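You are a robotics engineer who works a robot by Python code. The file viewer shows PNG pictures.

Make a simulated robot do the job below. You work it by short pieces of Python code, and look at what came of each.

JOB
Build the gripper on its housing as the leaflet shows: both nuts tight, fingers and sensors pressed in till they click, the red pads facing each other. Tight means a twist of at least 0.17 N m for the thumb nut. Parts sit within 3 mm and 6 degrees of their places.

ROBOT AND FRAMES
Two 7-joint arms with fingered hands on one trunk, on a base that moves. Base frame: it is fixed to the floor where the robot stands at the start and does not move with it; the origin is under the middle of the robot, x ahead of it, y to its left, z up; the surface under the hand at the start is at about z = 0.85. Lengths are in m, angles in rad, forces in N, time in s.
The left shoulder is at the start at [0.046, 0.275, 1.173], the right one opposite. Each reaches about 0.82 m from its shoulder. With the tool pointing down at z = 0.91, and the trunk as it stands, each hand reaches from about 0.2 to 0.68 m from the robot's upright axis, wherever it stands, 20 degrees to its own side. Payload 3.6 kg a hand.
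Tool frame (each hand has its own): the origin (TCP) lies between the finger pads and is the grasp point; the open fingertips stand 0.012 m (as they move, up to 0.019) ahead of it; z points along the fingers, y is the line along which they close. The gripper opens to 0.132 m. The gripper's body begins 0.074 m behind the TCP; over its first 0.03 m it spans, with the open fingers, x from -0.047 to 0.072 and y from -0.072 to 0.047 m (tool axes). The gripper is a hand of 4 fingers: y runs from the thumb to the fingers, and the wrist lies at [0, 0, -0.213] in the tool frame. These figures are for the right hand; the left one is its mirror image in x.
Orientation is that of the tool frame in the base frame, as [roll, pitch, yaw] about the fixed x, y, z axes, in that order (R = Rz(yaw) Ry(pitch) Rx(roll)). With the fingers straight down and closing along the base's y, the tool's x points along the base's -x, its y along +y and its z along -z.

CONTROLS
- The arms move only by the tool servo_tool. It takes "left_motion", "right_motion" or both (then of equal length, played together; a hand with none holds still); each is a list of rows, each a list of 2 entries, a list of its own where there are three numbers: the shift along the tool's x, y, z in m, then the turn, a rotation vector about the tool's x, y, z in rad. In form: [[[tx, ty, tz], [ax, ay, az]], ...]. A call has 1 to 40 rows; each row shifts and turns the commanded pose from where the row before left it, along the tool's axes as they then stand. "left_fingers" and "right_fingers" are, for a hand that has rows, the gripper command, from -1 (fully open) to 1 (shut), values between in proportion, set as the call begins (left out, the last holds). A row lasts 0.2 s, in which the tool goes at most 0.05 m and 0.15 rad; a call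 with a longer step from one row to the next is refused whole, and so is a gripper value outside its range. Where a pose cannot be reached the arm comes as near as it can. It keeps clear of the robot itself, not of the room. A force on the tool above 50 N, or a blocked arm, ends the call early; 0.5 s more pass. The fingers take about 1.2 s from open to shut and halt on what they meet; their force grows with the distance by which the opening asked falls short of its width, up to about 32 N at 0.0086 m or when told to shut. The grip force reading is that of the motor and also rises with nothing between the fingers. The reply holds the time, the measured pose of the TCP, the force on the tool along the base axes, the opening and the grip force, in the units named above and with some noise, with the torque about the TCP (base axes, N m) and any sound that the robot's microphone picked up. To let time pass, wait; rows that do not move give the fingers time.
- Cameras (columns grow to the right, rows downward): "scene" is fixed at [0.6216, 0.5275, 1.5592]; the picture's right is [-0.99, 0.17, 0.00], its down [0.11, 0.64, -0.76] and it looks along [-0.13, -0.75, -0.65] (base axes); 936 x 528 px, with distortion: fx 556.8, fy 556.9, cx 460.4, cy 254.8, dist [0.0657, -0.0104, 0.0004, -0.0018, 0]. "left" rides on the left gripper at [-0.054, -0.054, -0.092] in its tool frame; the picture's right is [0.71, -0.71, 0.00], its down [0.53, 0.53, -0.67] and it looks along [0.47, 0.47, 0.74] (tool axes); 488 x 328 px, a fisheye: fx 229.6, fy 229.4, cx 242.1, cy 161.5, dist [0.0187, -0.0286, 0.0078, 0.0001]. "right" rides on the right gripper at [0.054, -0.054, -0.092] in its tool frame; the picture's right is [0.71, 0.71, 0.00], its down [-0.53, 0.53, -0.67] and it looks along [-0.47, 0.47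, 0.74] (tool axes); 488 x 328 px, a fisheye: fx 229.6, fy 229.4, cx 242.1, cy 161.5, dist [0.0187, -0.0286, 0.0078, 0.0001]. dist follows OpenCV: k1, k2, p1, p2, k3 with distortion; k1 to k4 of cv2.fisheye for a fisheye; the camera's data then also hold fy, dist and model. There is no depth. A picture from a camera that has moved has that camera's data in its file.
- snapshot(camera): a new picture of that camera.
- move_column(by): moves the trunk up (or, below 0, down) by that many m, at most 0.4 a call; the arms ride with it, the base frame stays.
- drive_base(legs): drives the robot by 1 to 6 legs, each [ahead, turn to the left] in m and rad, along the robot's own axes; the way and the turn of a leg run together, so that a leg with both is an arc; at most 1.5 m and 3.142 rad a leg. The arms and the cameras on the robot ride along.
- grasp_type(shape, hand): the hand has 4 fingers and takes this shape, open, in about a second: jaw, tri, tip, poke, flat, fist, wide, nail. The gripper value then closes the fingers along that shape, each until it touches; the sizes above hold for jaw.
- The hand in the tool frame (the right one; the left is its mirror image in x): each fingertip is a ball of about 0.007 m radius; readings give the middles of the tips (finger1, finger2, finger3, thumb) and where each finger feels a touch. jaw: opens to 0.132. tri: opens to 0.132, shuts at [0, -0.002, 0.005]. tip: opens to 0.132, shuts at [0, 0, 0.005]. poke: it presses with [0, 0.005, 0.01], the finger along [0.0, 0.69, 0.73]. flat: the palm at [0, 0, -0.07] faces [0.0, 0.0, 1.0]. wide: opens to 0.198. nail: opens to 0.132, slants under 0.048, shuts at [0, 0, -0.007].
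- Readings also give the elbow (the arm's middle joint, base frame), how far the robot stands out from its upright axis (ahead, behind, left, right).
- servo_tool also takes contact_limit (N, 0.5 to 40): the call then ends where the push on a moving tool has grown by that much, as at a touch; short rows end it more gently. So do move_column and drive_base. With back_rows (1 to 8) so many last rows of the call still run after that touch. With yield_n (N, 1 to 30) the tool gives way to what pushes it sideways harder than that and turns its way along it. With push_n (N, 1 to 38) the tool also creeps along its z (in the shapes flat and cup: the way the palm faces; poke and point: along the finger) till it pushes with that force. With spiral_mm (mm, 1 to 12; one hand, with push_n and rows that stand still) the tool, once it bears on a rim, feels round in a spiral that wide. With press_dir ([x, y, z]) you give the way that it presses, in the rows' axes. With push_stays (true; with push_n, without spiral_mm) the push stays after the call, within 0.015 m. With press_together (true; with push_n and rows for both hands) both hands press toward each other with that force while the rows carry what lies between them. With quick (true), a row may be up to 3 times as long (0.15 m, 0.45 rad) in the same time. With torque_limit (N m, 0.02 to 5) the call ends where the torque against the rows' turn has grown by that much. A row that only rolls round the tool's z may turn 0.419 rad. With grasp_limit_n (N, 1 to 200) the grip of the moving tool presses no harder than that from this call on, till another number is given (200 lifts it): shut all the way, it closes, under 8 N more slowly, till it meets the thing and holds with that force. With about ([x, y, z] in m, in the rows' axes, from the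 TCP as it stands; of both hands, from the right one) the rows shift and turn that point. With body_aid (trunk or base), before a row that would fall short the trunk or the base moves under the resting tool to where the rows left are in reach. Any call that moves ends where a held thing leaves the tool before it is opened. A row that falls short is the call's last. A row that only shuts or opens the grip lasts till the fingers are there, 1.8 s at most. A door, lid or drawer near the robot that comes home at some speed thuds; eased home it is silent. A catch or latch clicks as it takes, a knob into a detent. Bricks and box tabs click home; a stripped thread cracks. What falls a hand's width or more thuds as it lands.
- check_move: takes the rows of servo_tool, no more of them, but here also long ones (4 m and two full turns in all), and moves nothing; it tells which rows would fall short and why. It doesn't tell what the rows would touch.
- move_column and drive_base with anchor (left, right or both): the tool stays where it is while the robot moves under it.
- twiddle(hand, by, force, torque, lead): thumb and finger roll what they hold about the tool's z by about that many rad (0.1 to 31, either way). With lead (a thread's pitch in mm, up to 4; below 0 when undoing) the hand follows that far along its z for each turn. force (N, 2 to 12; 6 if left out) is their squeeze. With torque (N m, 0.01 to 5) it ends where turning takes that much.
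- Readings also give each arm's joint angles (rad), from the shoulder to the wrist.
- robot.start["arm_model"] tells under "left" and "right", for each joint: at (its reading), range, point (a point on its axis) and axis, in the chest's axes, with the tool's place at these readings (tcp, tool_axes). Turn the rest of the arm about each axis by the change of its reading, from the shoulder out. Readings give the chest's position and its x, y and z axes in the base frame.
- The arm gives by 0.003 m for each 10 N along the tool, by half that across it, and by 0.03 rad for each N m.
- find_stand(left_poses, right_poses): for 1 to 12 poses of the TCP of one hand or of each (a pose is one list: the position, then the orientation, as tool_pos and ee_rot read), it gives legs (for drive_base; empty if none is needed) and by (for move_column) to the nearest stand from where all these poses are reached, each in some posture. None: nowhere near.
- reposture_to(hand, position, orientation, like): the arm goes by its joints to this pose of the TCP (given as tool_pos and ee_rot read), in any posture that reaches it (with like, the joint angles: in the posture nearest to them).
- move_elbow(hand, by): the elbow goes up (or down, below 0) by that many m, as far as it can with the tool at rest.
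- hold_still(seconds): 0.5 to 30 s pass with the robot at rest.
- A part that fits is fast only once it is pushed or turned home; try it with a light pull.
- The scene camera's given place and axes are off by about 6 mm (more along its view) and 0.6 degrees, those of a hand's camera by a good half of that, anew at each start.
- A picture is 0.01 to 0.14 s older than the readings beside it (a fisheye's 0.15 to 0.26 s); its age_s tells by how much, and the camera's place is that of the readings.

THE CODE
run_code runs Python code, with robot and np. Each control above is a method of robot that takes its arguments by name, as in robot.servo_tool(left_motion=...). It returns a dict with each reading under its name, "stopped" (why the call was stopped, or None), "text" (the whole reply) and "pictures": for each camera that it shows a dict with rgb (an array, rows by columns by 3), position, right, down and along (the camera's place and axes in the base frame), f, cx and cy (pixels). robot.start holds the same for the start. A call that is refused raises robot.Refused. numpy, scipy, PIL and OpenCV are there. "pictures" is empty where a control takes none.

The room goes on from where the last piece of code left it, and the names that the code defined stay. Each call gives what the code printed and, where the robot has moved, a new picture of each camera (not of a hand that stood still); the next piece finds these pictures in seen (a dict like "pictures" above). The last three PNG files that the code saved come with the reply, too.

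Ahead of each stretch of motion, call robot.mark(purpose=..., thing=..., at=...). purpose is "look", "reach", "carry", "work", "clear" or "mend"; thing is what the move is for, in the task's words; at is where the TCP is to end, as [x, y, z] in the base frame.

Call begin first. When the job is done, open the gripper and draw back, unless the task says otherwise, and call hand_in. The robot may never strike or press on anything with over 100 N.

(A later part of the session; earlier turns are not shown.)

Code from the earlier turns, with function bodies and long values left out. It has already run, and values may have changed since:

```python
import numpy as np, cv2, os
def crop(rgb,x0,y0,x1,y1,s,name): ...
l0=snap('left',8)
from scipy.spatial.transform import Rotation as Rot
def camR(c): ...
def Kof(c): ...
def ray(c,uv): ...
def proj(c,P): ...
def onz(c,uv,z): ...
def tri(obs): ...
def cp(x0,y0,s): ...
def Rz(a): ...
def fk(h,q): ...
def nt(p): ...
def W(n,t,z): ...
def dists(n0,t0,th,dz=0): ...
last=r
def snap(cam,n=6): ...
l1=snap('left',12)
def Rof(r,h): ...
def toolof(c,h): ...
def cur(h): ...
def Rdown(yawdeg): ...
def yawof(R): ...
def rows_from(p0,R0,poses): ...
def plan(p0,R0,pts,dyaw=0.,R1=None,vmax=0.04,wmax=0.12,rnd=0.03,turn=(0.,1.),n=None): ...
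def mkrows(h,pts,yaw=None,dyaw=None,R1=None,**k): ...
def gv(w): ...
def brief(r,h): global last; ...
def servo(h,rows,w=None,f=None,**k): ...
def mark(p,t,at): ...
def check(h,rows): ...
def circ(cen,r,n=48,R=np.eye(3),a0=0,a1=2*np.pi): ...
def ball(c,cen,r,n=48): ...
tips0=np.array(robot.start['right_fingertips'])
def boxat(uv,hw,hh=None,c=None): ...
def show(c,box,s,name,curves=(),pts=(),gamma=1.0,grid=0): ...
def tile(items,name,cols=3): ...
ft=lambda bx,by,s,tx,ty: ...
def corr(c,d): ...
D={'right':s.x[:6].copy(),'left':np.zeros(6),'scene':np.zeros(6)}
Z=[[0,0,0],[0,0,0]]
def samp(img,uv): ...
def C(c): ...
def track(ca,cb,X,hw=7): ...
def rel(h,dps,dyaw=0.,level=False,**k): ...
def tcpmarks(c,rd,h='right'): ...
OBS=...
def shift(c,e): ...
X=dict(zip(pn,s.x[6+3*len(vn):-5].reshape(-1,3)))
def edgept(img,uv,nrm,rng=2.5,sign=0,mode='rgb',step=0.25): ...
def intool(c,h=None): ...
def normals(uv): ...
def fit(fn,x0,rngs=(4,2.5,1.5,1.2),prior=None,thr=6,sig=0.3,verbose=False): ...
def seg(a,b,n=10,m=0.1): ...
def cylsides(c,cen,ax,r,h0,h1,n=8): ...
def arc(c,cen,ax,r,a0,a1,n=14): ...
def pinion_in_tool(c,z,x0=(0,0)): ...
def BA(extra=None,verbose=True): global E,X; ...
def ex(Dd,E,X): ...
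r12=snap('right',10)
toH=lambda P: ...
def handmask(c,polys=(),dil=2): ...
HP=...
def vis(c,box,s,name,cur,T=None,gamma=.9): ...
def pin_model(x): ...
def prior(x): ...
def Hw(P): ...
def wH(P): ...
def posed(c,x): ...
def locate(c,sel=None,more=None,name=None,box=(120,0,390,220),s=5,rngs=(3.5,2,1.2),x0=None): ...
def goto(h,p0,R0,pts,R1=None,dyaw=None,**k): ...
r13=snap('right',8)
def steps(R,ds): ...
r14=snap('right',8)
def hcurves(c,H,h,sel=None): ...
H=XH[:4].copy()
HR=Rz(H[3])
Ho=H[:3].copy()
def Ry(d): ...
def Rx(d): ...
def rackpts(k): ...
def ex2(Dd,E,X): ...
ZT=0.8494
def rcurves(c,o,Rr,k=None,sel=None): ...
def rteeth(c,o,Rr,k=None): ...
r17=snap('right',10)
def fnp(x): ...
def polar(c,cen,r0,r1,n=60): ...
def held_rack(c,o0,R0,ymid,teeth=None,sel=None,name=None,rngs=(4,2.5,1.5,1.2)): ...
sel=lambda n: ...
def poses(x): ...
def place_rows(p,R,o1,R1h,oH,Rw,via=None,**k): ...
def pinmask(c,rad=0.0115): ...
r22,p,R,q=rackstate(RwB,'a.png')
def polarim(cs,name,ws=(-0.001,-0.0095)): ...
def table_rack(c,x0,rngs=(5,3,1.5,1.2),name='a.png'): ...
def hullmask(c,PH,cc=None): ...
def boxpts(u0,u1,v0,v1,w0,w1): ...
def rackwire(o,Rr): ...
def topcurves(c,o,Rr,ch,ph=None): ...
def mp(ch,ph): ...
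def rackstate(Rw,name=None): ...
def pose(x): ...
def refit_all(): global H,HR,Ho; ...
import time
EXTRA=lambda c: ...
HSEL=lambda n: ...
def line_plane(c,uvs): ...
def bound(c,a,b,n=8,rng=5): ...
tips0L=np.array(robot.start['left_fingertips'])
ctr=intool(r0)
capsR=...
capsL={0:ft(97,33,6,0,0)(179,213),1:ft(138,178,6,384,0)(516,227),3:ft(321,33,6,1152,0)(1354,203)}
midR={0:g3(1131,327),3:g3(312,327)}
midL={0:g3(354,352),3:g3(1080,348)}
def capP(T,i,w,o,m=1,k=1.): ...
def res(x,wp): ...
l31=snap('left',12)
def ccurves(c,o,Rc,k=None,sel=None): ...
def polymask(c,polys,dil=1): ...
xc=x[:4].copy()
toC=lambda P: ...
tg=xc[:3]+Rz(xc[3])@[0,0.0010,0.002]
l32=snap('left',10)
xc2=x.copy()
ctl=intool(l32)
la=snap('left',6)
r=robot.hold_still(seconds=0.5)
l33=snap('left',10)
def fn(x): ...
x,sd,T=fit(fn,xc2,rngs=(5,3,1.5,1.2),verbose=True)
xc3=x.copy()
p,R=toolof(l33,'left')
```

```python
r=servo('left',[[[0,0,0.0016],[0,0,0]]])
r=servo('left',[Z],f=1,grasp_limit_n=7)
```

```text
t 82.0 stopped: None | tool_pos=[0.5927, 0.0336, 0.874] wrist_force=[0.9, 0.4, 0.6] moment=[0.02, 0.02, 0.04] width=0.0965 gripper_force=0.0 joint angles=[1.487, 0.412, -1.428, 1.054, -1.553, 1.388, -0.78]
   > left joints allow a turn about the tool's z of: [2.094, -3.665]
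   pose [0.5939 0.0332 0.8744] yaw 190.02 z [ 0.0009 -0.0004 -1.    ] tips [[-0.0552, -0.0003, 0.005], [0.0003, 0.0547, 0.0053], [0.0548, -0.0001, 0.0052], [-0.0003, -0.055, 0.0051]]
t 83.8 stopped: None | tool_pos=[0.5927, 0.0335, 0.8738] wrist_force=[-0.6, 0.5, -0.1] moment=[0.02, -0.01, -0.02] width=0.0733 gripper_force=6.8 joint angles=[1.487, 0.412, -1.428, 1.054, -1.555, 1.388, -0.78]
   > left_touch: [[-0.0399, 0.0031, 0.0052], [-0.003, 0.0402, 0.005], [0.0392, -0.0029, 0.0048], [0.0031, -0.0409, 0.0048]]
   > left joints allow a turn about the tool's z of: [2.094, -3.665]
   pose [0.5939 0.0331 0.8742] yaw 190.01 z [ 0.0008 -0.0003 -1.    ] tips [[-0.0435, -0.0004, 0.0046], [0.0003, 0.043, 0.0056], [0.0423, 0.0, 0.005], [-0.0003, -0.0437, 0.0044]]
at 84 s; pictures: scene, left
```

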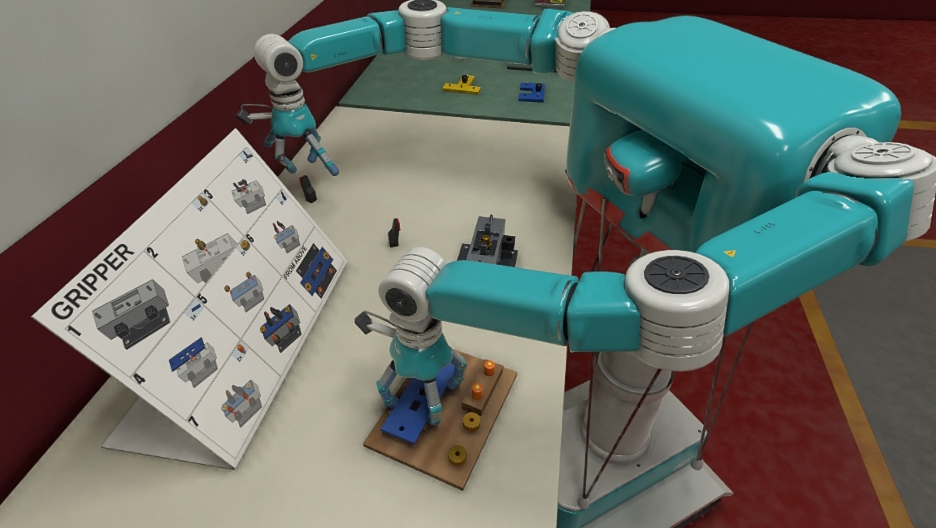

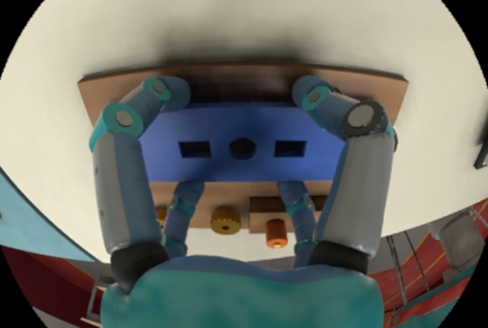

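```python
l34=snap('left',10); ctl=intool(l34)
show(l34,(70,50,420,230),4,'a.png',[(proj(ctl,ball(ctl,np.array(t),.007)),(0,255,255)) for t in last['left_fingertips']],gamma=.8);
```

```text
at 84 s; pictures: a.png
```

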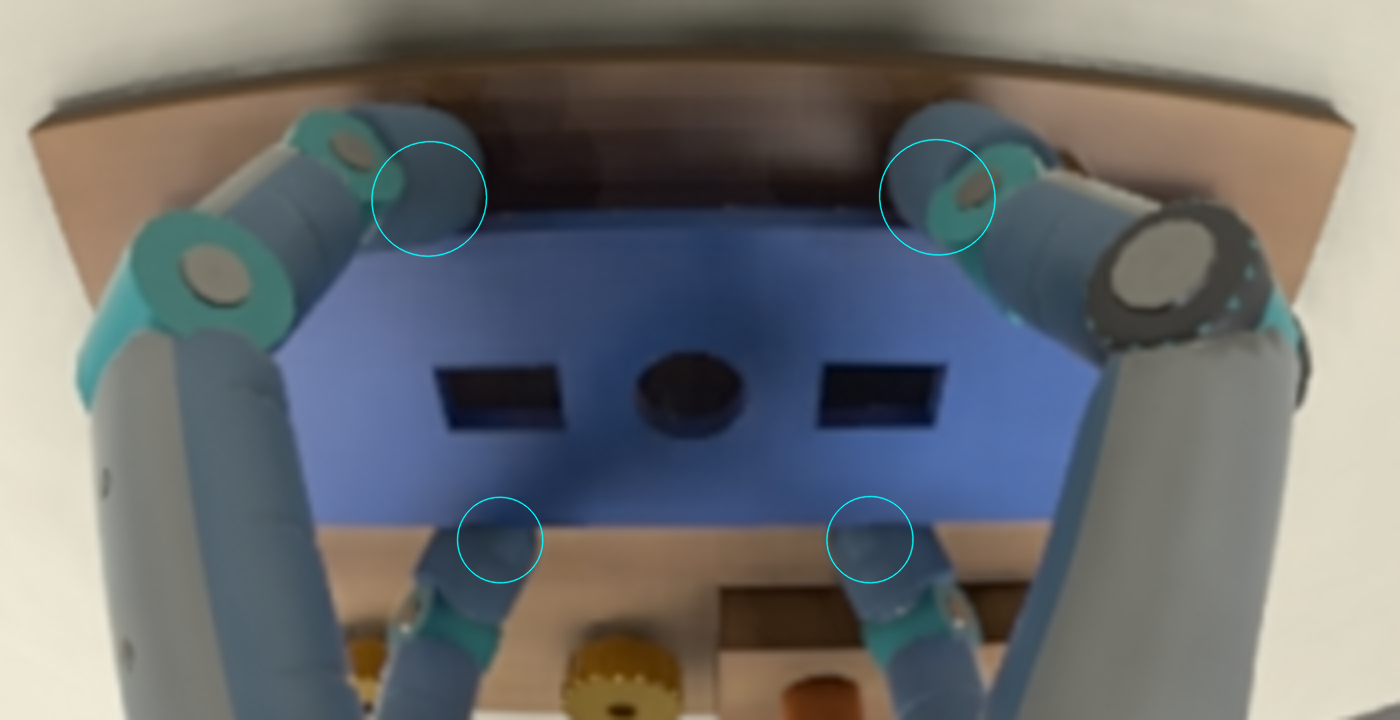

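```python
p,R=cur('left'); R1=Rdown(np.degrees(H[3])+135); tg=Hw((0,0,0.037))
rows=goto('left',p,R,[[p[0],p[1],0.975],[tg[0]+.006,tg[1]+.012,0.975],tg],R1,vmax=0.028,turn=(0.15,0.9),rnd=0.045); check('left',rows)
mark('carry','cover',tg)
r=servo('left',rows+[Z,Z],f=1,grasp_limit_n=11); print(r['left_elbow'])
```

```text
17 rows: every row is in reach
left fingertips at the last pose, as now bent (base frame): [[0.484, -0.217, 0.946], [0.427, -0.195, 0.946], [0.406, -0.251, 0.946], [0.462, -0.274, 0.946]]
t 88.1 stopped: None | tool_pos=[0.4448, -0.2345, 0.9521] wrist_force=[-0.3, -0.4, -0.7] moment=[-0.04, 0.01, -0.03] width=0.072 gripper_force=11.4 joint angles=[1.761, 0.054, -1.367, 1.419, -1.475, 1.459, 0.227]
   > left_touch: [[-0.0395, 0.0031, 0.0047], [-0.003, 0.0389, 0.0047], [0.0376, -0.004, 0.0043], [0.0027, -0.0412, 0.0048]]
   > left joints allow a turn about the tool's z of: [3.142, -2.793]
   pose [ 0.446  -0.2353  0.9512] yaw 203.78 z [-0.0006  0.0005 -1.    ] tips [[-0.0418, 0.0005, 0.0054], [0.0, 0.042, 0.0055], [0.0408, 0.0005, 0.0044], [-0.0003, -0.0437, 0.0044]]
[0.3623, 0.0395, 1.1917]
at 88 s; pictures: scene, left
```

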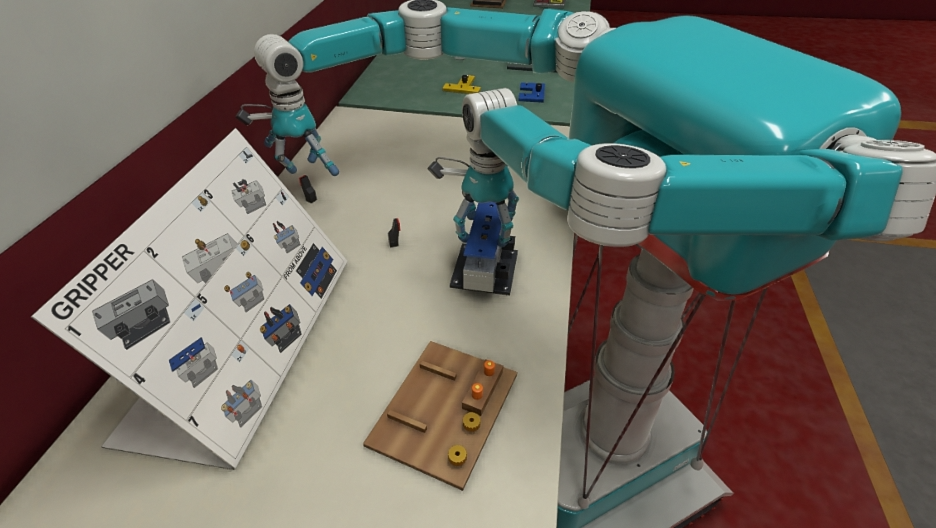

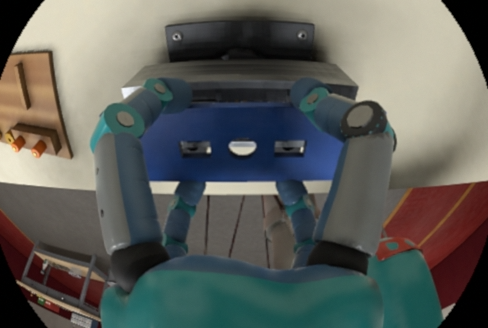

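```python
l35=snap('left',12); sc35=snap('scene')
show(l35,(80,20,410,220),5,'a.png',[uv for n,uv,o in hcurves(C(l35),H,HP,lambda n:n.startswith(('long','end')))],gamma=.8);
show(r13,(100,0,400,140),5,'b.png',gamma=.7);
```

```text
at 88 s; pictures: a.png, b.png
```

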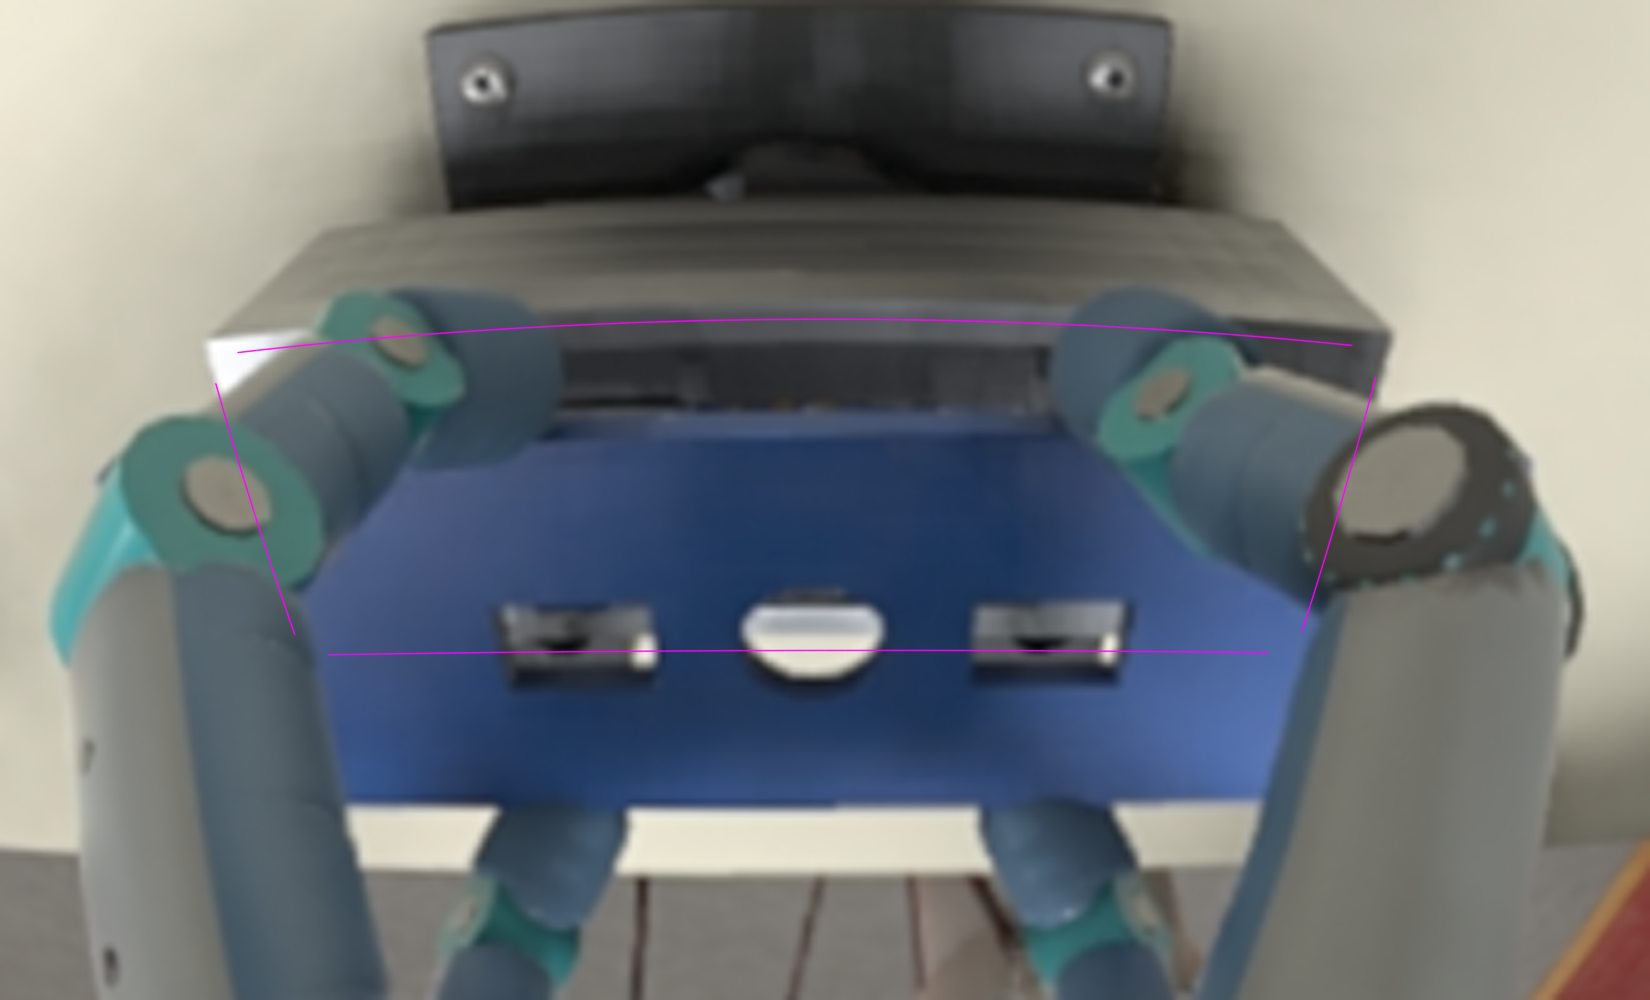

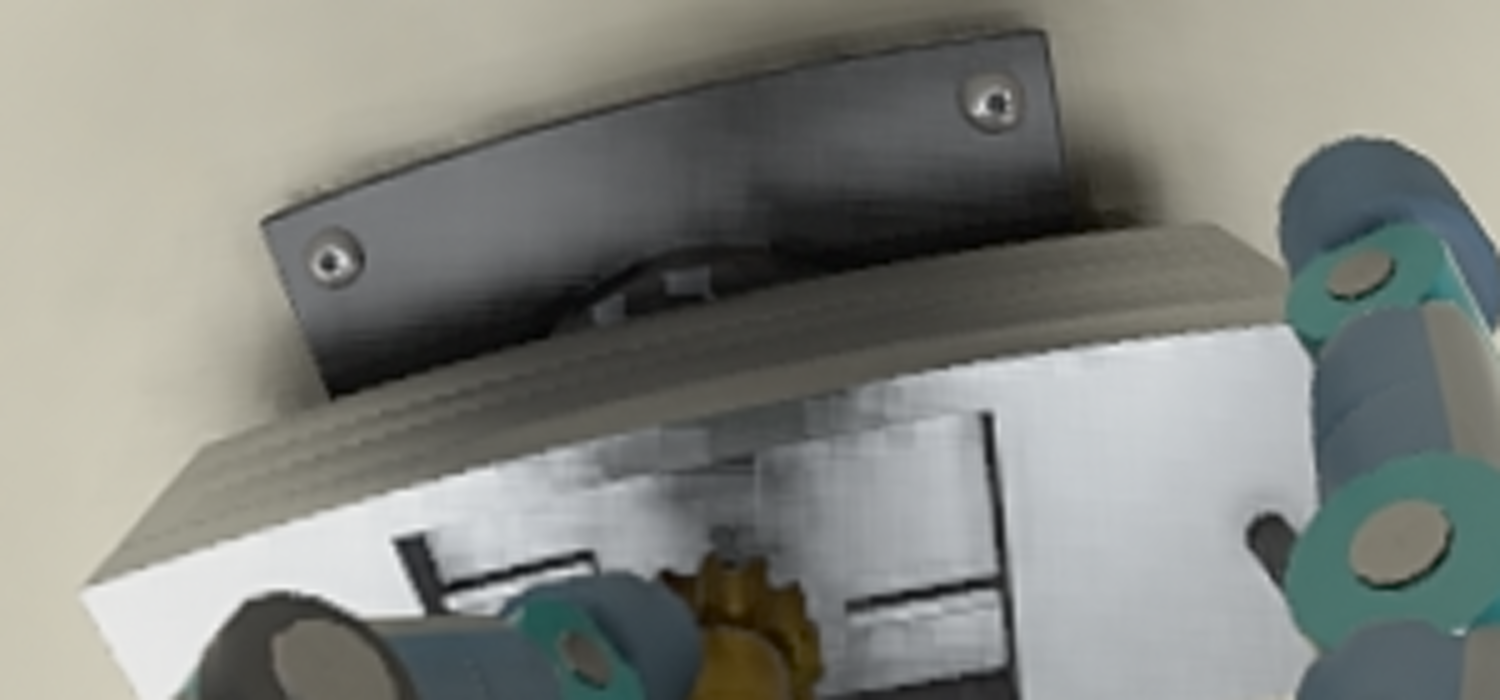

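```python
g=cp(100,0,5)
print(wH(onz(r13['cal'],g(262,224),ZT+0.005)),wH(onz(r13['cal'],g(1045,33),ZT+0.005)))
XPm=dict(hh=.040,ba=.058,bb=.050,bw=.059)
def xcurves(c,k=None,sides=(-1,),sel=None):
    k=k or XPm; a,b=HP['a'],HP['b']; out=[]
    def add(n,P,**kw):
        if sel is None or sel(n): out.append((n,proj(c,Hw(P)),kw))
    for t in sides:
        add('wallbot',seg((-a,t*b,-k['hh']),(a,t*b,-k['hh']),40,.03))
        for s in (1,-1):
            add(f'vert{s}',seg((s*a,t*b,0),(s*a,t*b,-k['hh']),12,.1)); add(f'bpside{s}',seg((s*k['ba'],t*k['bb'],-k['bw']),(s*k['ba'],t*0.03,-k['bw']),8,.1))
    return out
bolts={}
VV=[r13,r14]; kk=['hh','ba']
def fn(x):
    k=dict(XPm); k.update(zip(kk,x)); return [(c,uv,o) for c in VV for n,uv,o in xcurves(c['cal'],k)]
x,sd,T=fit(fn,[XPm[k] for k in kk],rngs=(5,3,1.5,1.),verbose=True); XPm.update(zip(kk,x)); print(XPm)
F=fn(x); vis(r13,(100,0,400,140),5,'b.png',[uv for c,uv,_ in F if c is r13],[t for f,t in zip(F,T) if f[0] is r13],gamma=.7)
def darkcentre(c,uv,rad=1.8):
    uv=np.array(uv,float)
    for _ in range(6):
        gg=np.stack(np.meshgrid(np.arange(-rad,rad+.01,.2),np.arange(-rad,rad+.01,.2)),-1).reshape(-1,2); gg=gg[np.hypot(*gg.T)<=rad]
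        v=samp(c['rgbf'],uv+gg).mean(1); w=np.clip(np.percentile(v,50)-v,0,None); uv=uv+(gg*w[:,None]).sum(0)/w.sum()
    return uv
g14=cp(120,0,5)
bL=[(r13['cal'],darkcentre(r13,g(328,262))),(r14['cal'],darkcentre(r14,g14(192,280))),(r12['cal'],darkcentre(r12,cp(140,0,6)(157,518))),(r17['cal'],darkcentre(r17,cp(160,0,6)(118,460))),(r22['cal'],darkcentre(r22,cp(160,0,6)(10,561)))]
bR=[(r13['cal'],darkcentre(r13,g(997,103))),(r14['cal'],darkcentre(r14,g14(922,105))),(r12['cal'],darkcentre(r12,cp(140,0,6)(645,8)))]
for b_ in (bL,bR):
    P_,e_=tri(b_); print(wH(P_)*1000,e_,[np.round(wH(onz(c,uv,Ho[2]-0.057))*1000,1).tolist() for c,uv in b_])
```

```text
[ 0.0602 -0.0534 -0.0597] [-0.0599 -0.0537 -0.0597]
n 134 median|r| 0.21 rms 0.34
{'hh': np.float64(0.043350325354984946), 'ba': np.float64(0.060406941368154395), 'bb': 0.05, 'bw': 0.059}
[ 49.6736 -44.6051 -53.4253] [[0.1, -0.3], [0.2, -0.2], [-0.2, 0.3], [0.1, 0.2], [0.1, 0.0]] [[51.2, -43.8, -57.0], [51.4, -43.9, -57.0], [51.3, -44.5, -57.0], [50.8, -44.6, -57.0], [51.1, -44.5, -57.0]]
[-50.183  -44.4198 -54.9038] [[-0.2, 0.2], [0.0, 0.4], [-0.1, -0.5]] [[-50.8, -44.2, -57.0], [-50.7, -44.3, -57.0], [-50.0, -44.0, -57.0]]
at 88 s; pictures: b.png
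```

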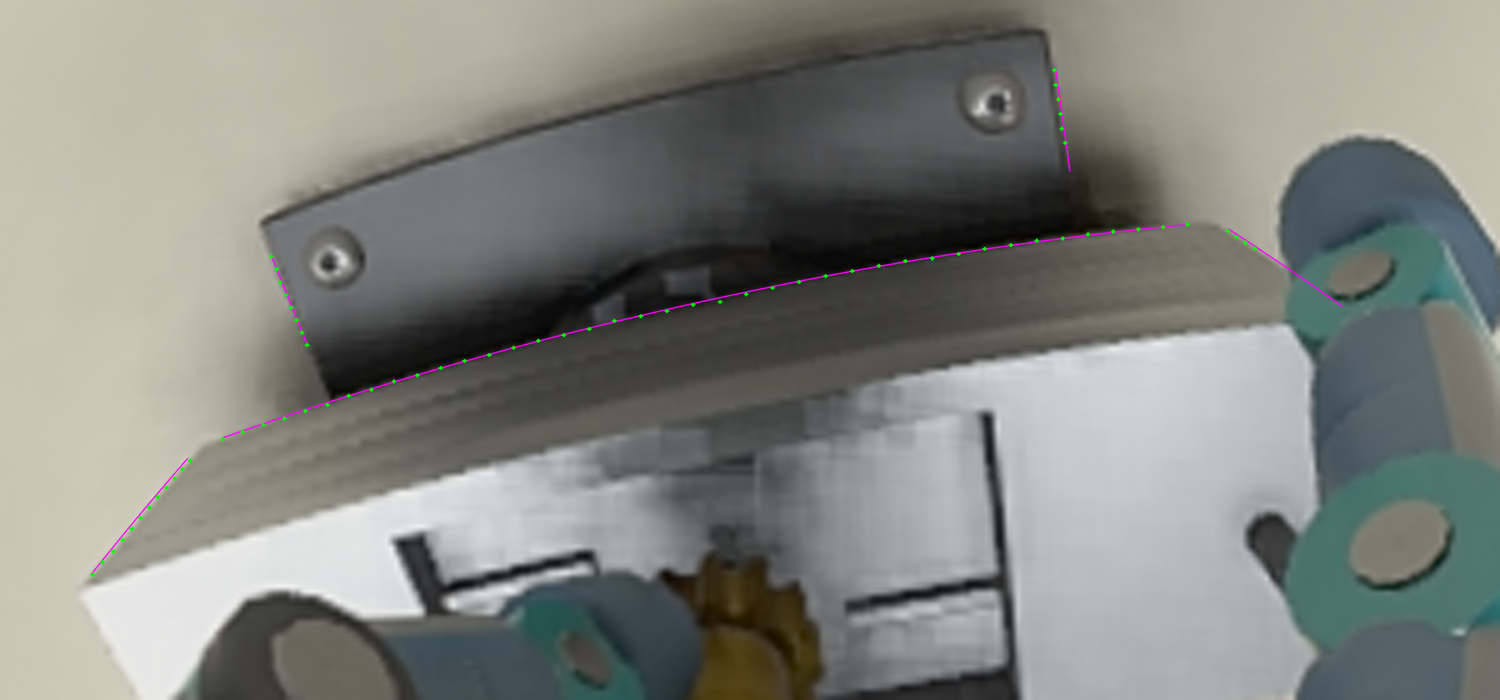

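```python
g=cp(80,20,5)
NEARL=[g(*q) for q in [(315,300),(400,280),(520,290),(568,350),(555,450),(420,480),(325,570),(345,800),(390,1000),(60,1000),(40,600),(120,430),(220,395),(310,335)]]
NEARR=[g(*q) for q in [(1045,350),(1090,290),(1180,285),(1250,345),(1380,400),(1500,400),(1590,580),(1550,1000),(1190,1000),(1270,780),(1320,620),(1200,560),(1060,450)]]
FARL=[g(*q) for q in [(490,790),(635,790),(635,880),(570,1000),(430,1000)]]; FARR=[g(*q) for q in [(975,790),(1115,790),(1190,1000),(1030,1000),(975,870)]]
BOLT=np.array([(0.0500,-0.0445,-0.0543),(-0.0500,-0.0445,-0.0543)])
RC0=Rdown(135).T      # cover axes in the tool frame, nominal
def coverstate(c,xh0=None,xc0=None,name=None,rngs=(4,2.5,1.5,1.2),hsel=None):
    polymask(c,[NEARL,NEARR,FARL,FARR]); ct=intool(c)
    def cpose(x): return x[:3],Rot.from_rotvec(x[3:6]).as_matrix()@RC0
    def fnc(x): return [(c,uv,dict(o,thr=4)) for n,uv,o in ccurves(ct,*cpose(x),None,lambda n:n in('long1','long-1'))]+[(c,uv,{}) for n,uv,o in ccurves(ct,*cpose(x),None,lambda n:n.startswith(('slot','centre')))]
    xc_,sdc,Tc=fit(fnc,np.r_[0,0,0.002,0,0,0] if xc0 is None else xc0,rngs=(2,1.5,1.2),prior=lambda x:np.r_[x[3:5]/0.008,(x[2]-0.002)/0.001],verbose=True)
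    oc,Rc=cpose(xc_); print('cover in tool',np.round(xc_*1000,2),np.round(sdc*1000,2))
    hull=cv2.convexHull(np.round(proj(ct,np.array([(u,v,w) for u in np.linspace(-.079,.079,15) for v in (-.0265,.0265) for w in (0,-.0045)])@Rc.T+oc)).astype(np.int32))[:,0]
    ch=dict(c); polymask(ch,[NEARL,NEARR,FARL,FARR,hull])
    def fnh(x):
        cc=posed(c,x)[0]; return [(ch,uv,dict(o,thr=4)) for n,uv,o in hcurves(cc,H,HP,lambda n:n in('long-1','end1','end-1'))+xcurves(cc)]
    x0=np.zeros(6) if xh0 is None else xh0
    xh,sdh,Th=fit(fnh,x0,rngs=rngs[:2],prior=lambda x:np.r_[x[:3]/0.003,x[3:]/0.003])
    bo=[darkcentre(c,uv) if uv[1]>3 else None for uv in proj(posed(c,xh)[0],Hw(BOLT))]
    def pr(x):
        out=[x[:3]/0.003,x[3:]/0.003]; cc=posed(c,x)[0]
        for P_,uv in zip(BOLT,bo):
            if uv is not None: out.append((proj(cc,Hw(P_))-uv)/0.2)
        return np.concatenate(out)
    xh,sdh,Th=fit(fnh,xh,rngs=rngs[2:],prior=pr,verbose=True); cc,p,R=posed(c,xh); c['cal'],c['p'],c['R']=cc,p,R
    print('pose corr',np.round(xh*1000,2),np.round(sdh*1000,2),'bolts',np.round(pr(xh)[6:]*.2,2))
    q=wH(p+R@oc); rot=np.degrees(Rot.from_matrix(HR.T@R@Rc).as_rotvec()); print('cover top centre in H',q*1000,'rot',rot)
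    if name: vis(c,(90,10,400,195),5,name,[uv for _,uv,_ in fnh(xh)]+[(uv,(0,255,255)) for _,uv,_ in fnc(xc_)],Th+Tc,gamma=.7)
    return xh,xc_,p,R,oc,Rc,q,rot
xh,xc_,p,R,oc,Rc,q,rot=coverstate(l35,np.r_[HR@[0,0.002,0],0,0,0],name='a.png')
```

```text
n 101 median|r| 0.22 rms 0.5
cover in tool [ -0.29  -1.47   2.79  12.57  -0.93 -15.34] [0.16 0.14 0.27 4.23 4.66 4.71]
n 111 median|r| 0.24 rms 0.38
pose corr [-1.73  1.49 -0.15  3.28  9.77 -2.39] [0.13 0.21 0.14 2.26 1.55 1.03] bolts [ 0.18  0.36 -0.07 -0.12]
cover top centre in H [-1.9832 -0.1505 34.0582] rot [0.0871 0.4784 0.7045]
at 88 s; pictures: a.png
```

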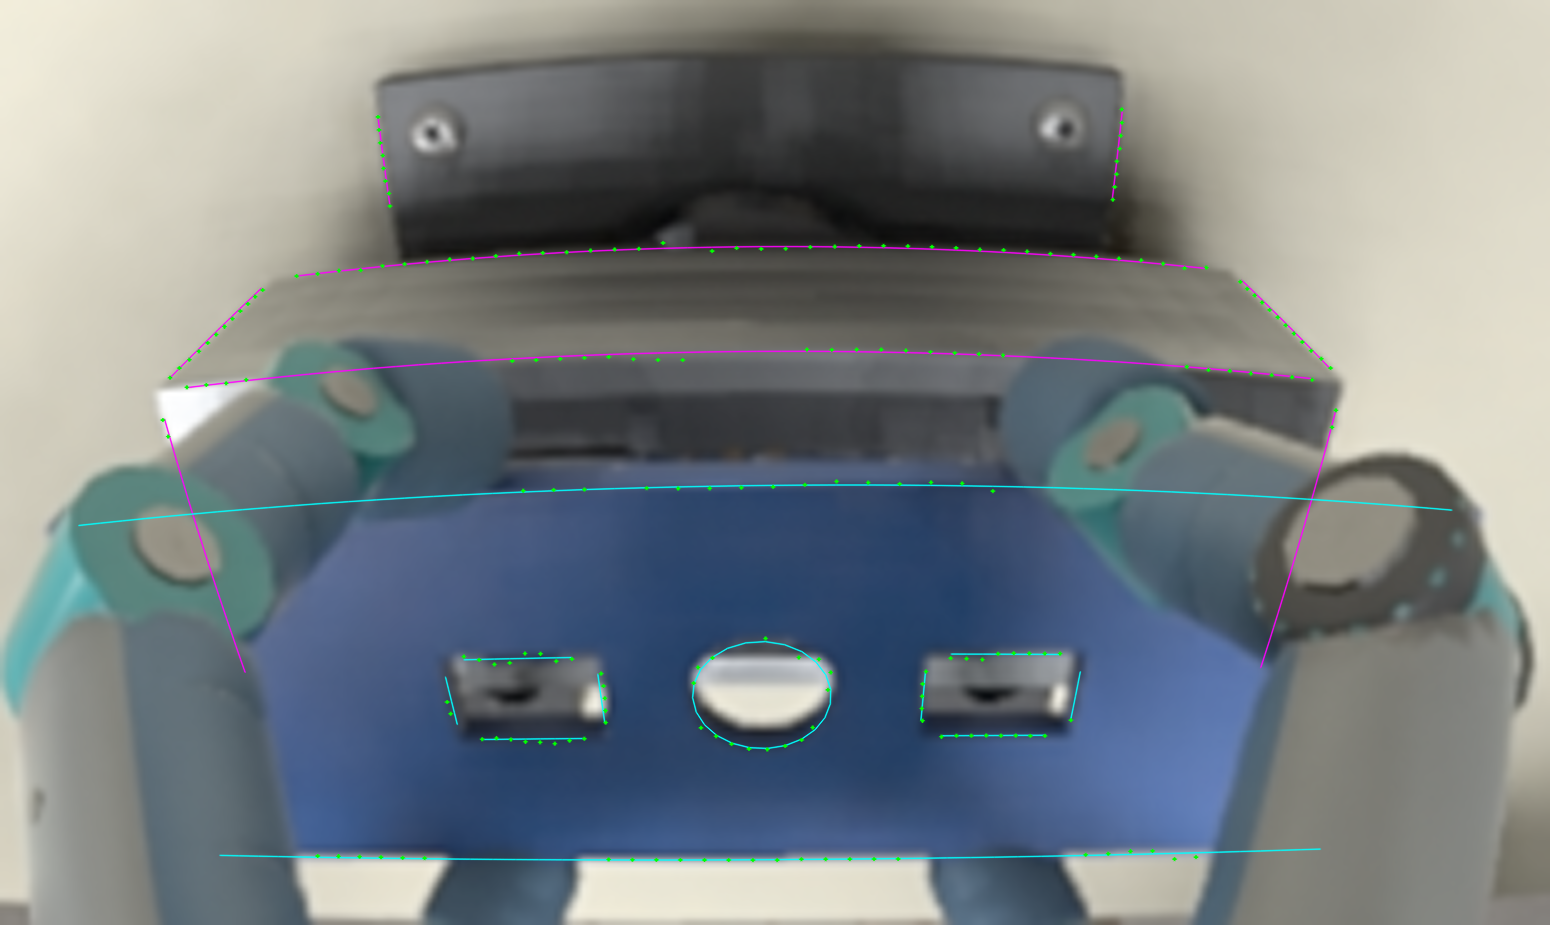

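```python
Xw={k:v.copy() for k,v in X.items()}
polymask(l34,[NEARL,NEARR,FARL,FARR])
ch35=dict(l35); ct=intool(l35); polymask(ch35,[NEARL,NEARR,FARL,FARR,cv2.convexHull(np.round(proj(ct,np.array([(u,v,w) for u in np.linspace(-.079,.079,15) for v in (-.0265,.0265) for w in (0,-.0045)])@Rc.T+oc)).astype(np.int32))[:,0]])
bo35=[darkcentre(l35,uv) for uv in proj(l35['cal'],Hw(BOLT))]
far=[(n,k,uv) for k,v in OBS.items() for n,uv in v if n in('l0','l1')]
csel=lambda n:not n.startswith(('hole','end'))
def unp(x): return x[:6],x[6:12],x[12:16],x[16:19],x[19:25].reshape(2,3),x[25:31]
def fn(x):
    d,e35,xc_,e34,ef,y=unp(x); D['left']=d; cc=posed(l35,e35)[0]
    out=[(ch35,uv,dict(o,thr=4,w=.5)) for n,uv,o in hcurves(cc,H,HP,lambda n:n in('long-1','end1','end-1'))+xcurves(cc)]
    out+=[(l33,uv,dict(o,w=.5)) for n,uv,o in ccurves(C(l33),xc_[:3],Rz(xc_[3]),None,csel)]
    return out
def pr(x):
    d,e35,xc_,e34,ef,y=unp(x); D['left']=d; cl_=intool(l0); out=[d/np.array([.003,.003,.007,.004,.004,.004]),e35/np.array([.001]*3+[.001]*3),e34/0.001,ef.ravel()/0.001,[(y[3]-y[0]-0.001)/0.001]]
    cs={'l0':shift(C(l0),ef[0]),'l1':shift(C(l1),ef[1])}
    out+=[(proj(cs[n],Xw[k])-uv)/0.8 for n,k,uv in far]
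    out.append(((proj(posed(l35,e35)[0],Hw(BOLT))-bo35)/0.3).ravel())
    out.append((xc_[:3]-np.array([0.5915,0.0338,0.872]))/0.0012)
    for i,uv in capsR.items(): out.append((proj(ctr,capP(tips0,i,y[0],y[1:3],1,.8))-uv)/1.)
    for i,uv in midR.items(): out.append((proj(ctr,capP(tips0,i,y[3],y[4:6],1,.5))-uv)/1.5)
    for i,uv in capsL.items(): out.append((proj(cl_,capP(tips0L,i,y[0],y[1:3],-1,.8))-uv)/1.)
    for i,uv in midL.items(): out.append((proj(cl_,capP(tips0L,i,y[3],y[4:6],-1,.5))-uv)/1.5)
    return np.concatenate(out)
DL1=D['left'].copy(); t0=time.time()
x,sd,T=fit(fn,np.r_[DL1,xh,xc3,np.zeros(9),0.0068,-0.0025,-0.016,0.0075,-0.013,-0.043],rngs=(1.5,1.2),prior=pr,verbose=True)
d,e35,xc_,e34,ef,y=unp(x); D['left']=d.copy(); print(d*1000,sd[:6]*1000,'\n',e35*1000,xc_,ef*1000,time.time()-t0)
def cpose(x): return x[:3],Rot.from_rotvec(x[3:6]).as_matrix()@RC0
ct=intool(l34)
xk,sd,T=fit(lambda x:[(l34,uv,o) for n,uv,o in ccurves(ct,*cpose(x),None,csel)],np.r_[0,-0.001,0.002,0,0,0],rngs=(2,1.5,1.2),prior=lambda x:x[3:5]/0.003,verbose=True); print('cover in tool (on tray)',xk*1000,sd*1000)
oc,Rc=cpose(xk); cc,p,R=posed(l35,e35); print('cover in H',wH(p+R@oc)*1000,np.degrees(Rot.from_matrix(HR.T@R@Rc).as_rotvec()))
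tile([(c,(170,95,315,190),5,[uv for n,uv,o in ccurves(ct,oc,Rc,None,csel)],[],.6) for c in (l34,l35)],'a.png',2)
```

```text
n 255 median|r| 0.18 rms 0.33
[ 1.1713 -1.5689 -2.3935 -9.0115 -3.3742  2.6076] [0.3169 0.3121 0.4171 1.5702 1.7119 1.1414] 
 [-1.3344  1.1489 -0.095   0.1498  0.8396 -0.6155] [0.593  0.0326 0.8725 0.9612] [[-0.5421  0.2874  0.1253]
 [ 0.4438  0.2331 -0.3734]] 9.110386371612549
n 115 median|r| 0.11 rms 0.28
cover in tool (on tray) [ 0.063  -1.0511  2.7264 -1.7577  2.1658 -6.5613] [0.0739 0.0739 0.1233 2.2256 2.2498 2.3907]
cover in H [-2.1059 -0.1223 34.1919] [0.2504 0.0091 0.3006]
at 88 s; pictures: a.png
```

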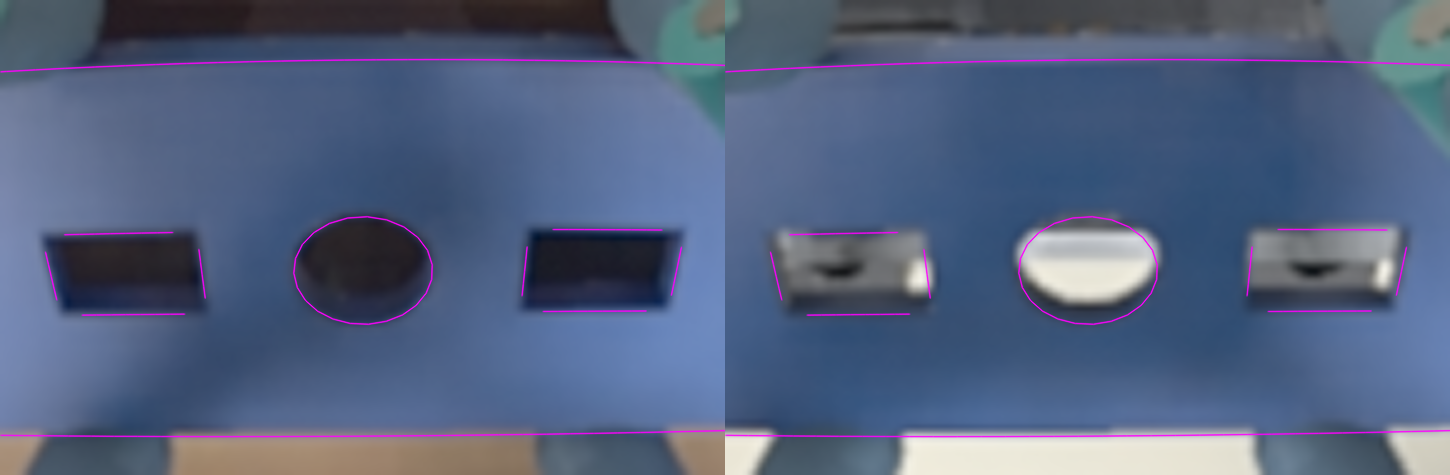

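```python
OC,RCH=oc.copy(),Rc.copy(); XH0=e35.copy()
def coverH(name=None):
    global XH0
    c=snap('left',8); ct=intool(c)
    hull=cv2.convexHull(np.round(proj(ct,np.array([(u,v,w) for u in np.linspace(-.079,.079,15) for v in (-.0265,.0265) for w in (0,-.0045)])@RCH.T+OC)).astype(np.int32))[:,0]
    polymask(c,[NEARL,NEARR,FARL,FARR,hull])
    def fnh(x):
        cc=posed(c,x)[0]; return [(c,uv,dict(o,thr=4)) for n,uv,o in hcurves(cc,H,HP,lambda n:n in('long-1','end1','end-1'))+xcurves(cc)]
    xh,sdh,Th=fit(fnh,XH0,rngs=(3.5,2),prior=lambda x:np.r_[x[:3]/0.002,x[3:]/0.0012])
    bo=[darkcentre(c,uv) for uv in proj(posed(c,xh)[0],Hw(BOLT))]
    pr=lambda x:np.r_[x[:3]/0.002,x[3:]/0.0012,((proj(posed(c,x)[0],Hw(BOLT))-bo)/0.2).ravel()]
    xh,sdh,Th=fit(fnh,xh,rngs=(1.5,1.2),prior=pr,verbose=True); cc,p,R=posed(c,xh); c['cal'],c['p'],c['R']=cc,p,R
    q=wH(p+R@OC); rot=np.degrees(Rot.from_matrix(HR.T@R@RCH).as_rotvec()); print('corr',np.round(xh*1000,2),'cover top centre in H',q*1000,'rot',rot)
    if name: vis(c,(90,10,400,195),5,name,[uv for _,uv,_ in fnh(xh)]+[(uv,(0,255,255)) for n,uv,o in ccurves(ct,OC,RCH,None,csel)],Th,gamma=.7)
    return c,p,R,q,rot
R1=HR@RCH.T; tg=Hw((0,0,0.028))-R1@OC
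mark('carry','cover',tg-[0,0,0.022])
r=servo('left',goto('left',p,R,[tg],R1,vmax=0.003)+[Z,Z])
l36,p,R,q,rot=coverH('a.png')
```

```text
t 89.6 stopped: None | tool_pos=[0.4444, -0.2323, 0.9449] wrist_force=[-0.1, 0.4, -0.3] moment=[-0.02, -0.02, 0.0] width=0.072 gripper_force=11.0 joint angles=[1.751, 0.061, -1.379, 1.433, -1.489, 1.445, 0.236]
   > left_touch: [[-0.0396, 0.0026, 0.0047], [-0.0021, 0.0394, 0.0049], [0.0379, -0.0032, 0.0058], [0.0035, -0.0404, 0.0042]]
   > left joints allow a turn about the tool's z of: [3.142, -2.793]
   pose [ 0.4469 -0.2321  0.9443] yaw 203.72 z [ 0.0051 -0.0009 -1.    ] tips [[-0.0418, 0.0005, 0.0054], [0.0, 0.042, 0.0055], [0.0408, 0.0005, 0.0044], [-0.0003, -0.0437, 0.0044]]
n 110 median|r| 0.19 rms 0.32
corr [-2.14  0.1   0.63  0.35  1.18 -0.58] cover top centre in H [-0.0122  0.5209 28.0812] rot [-0.0607 -0.0339  0.2484]
at 90 s; pictures: scene, left, a.png
```

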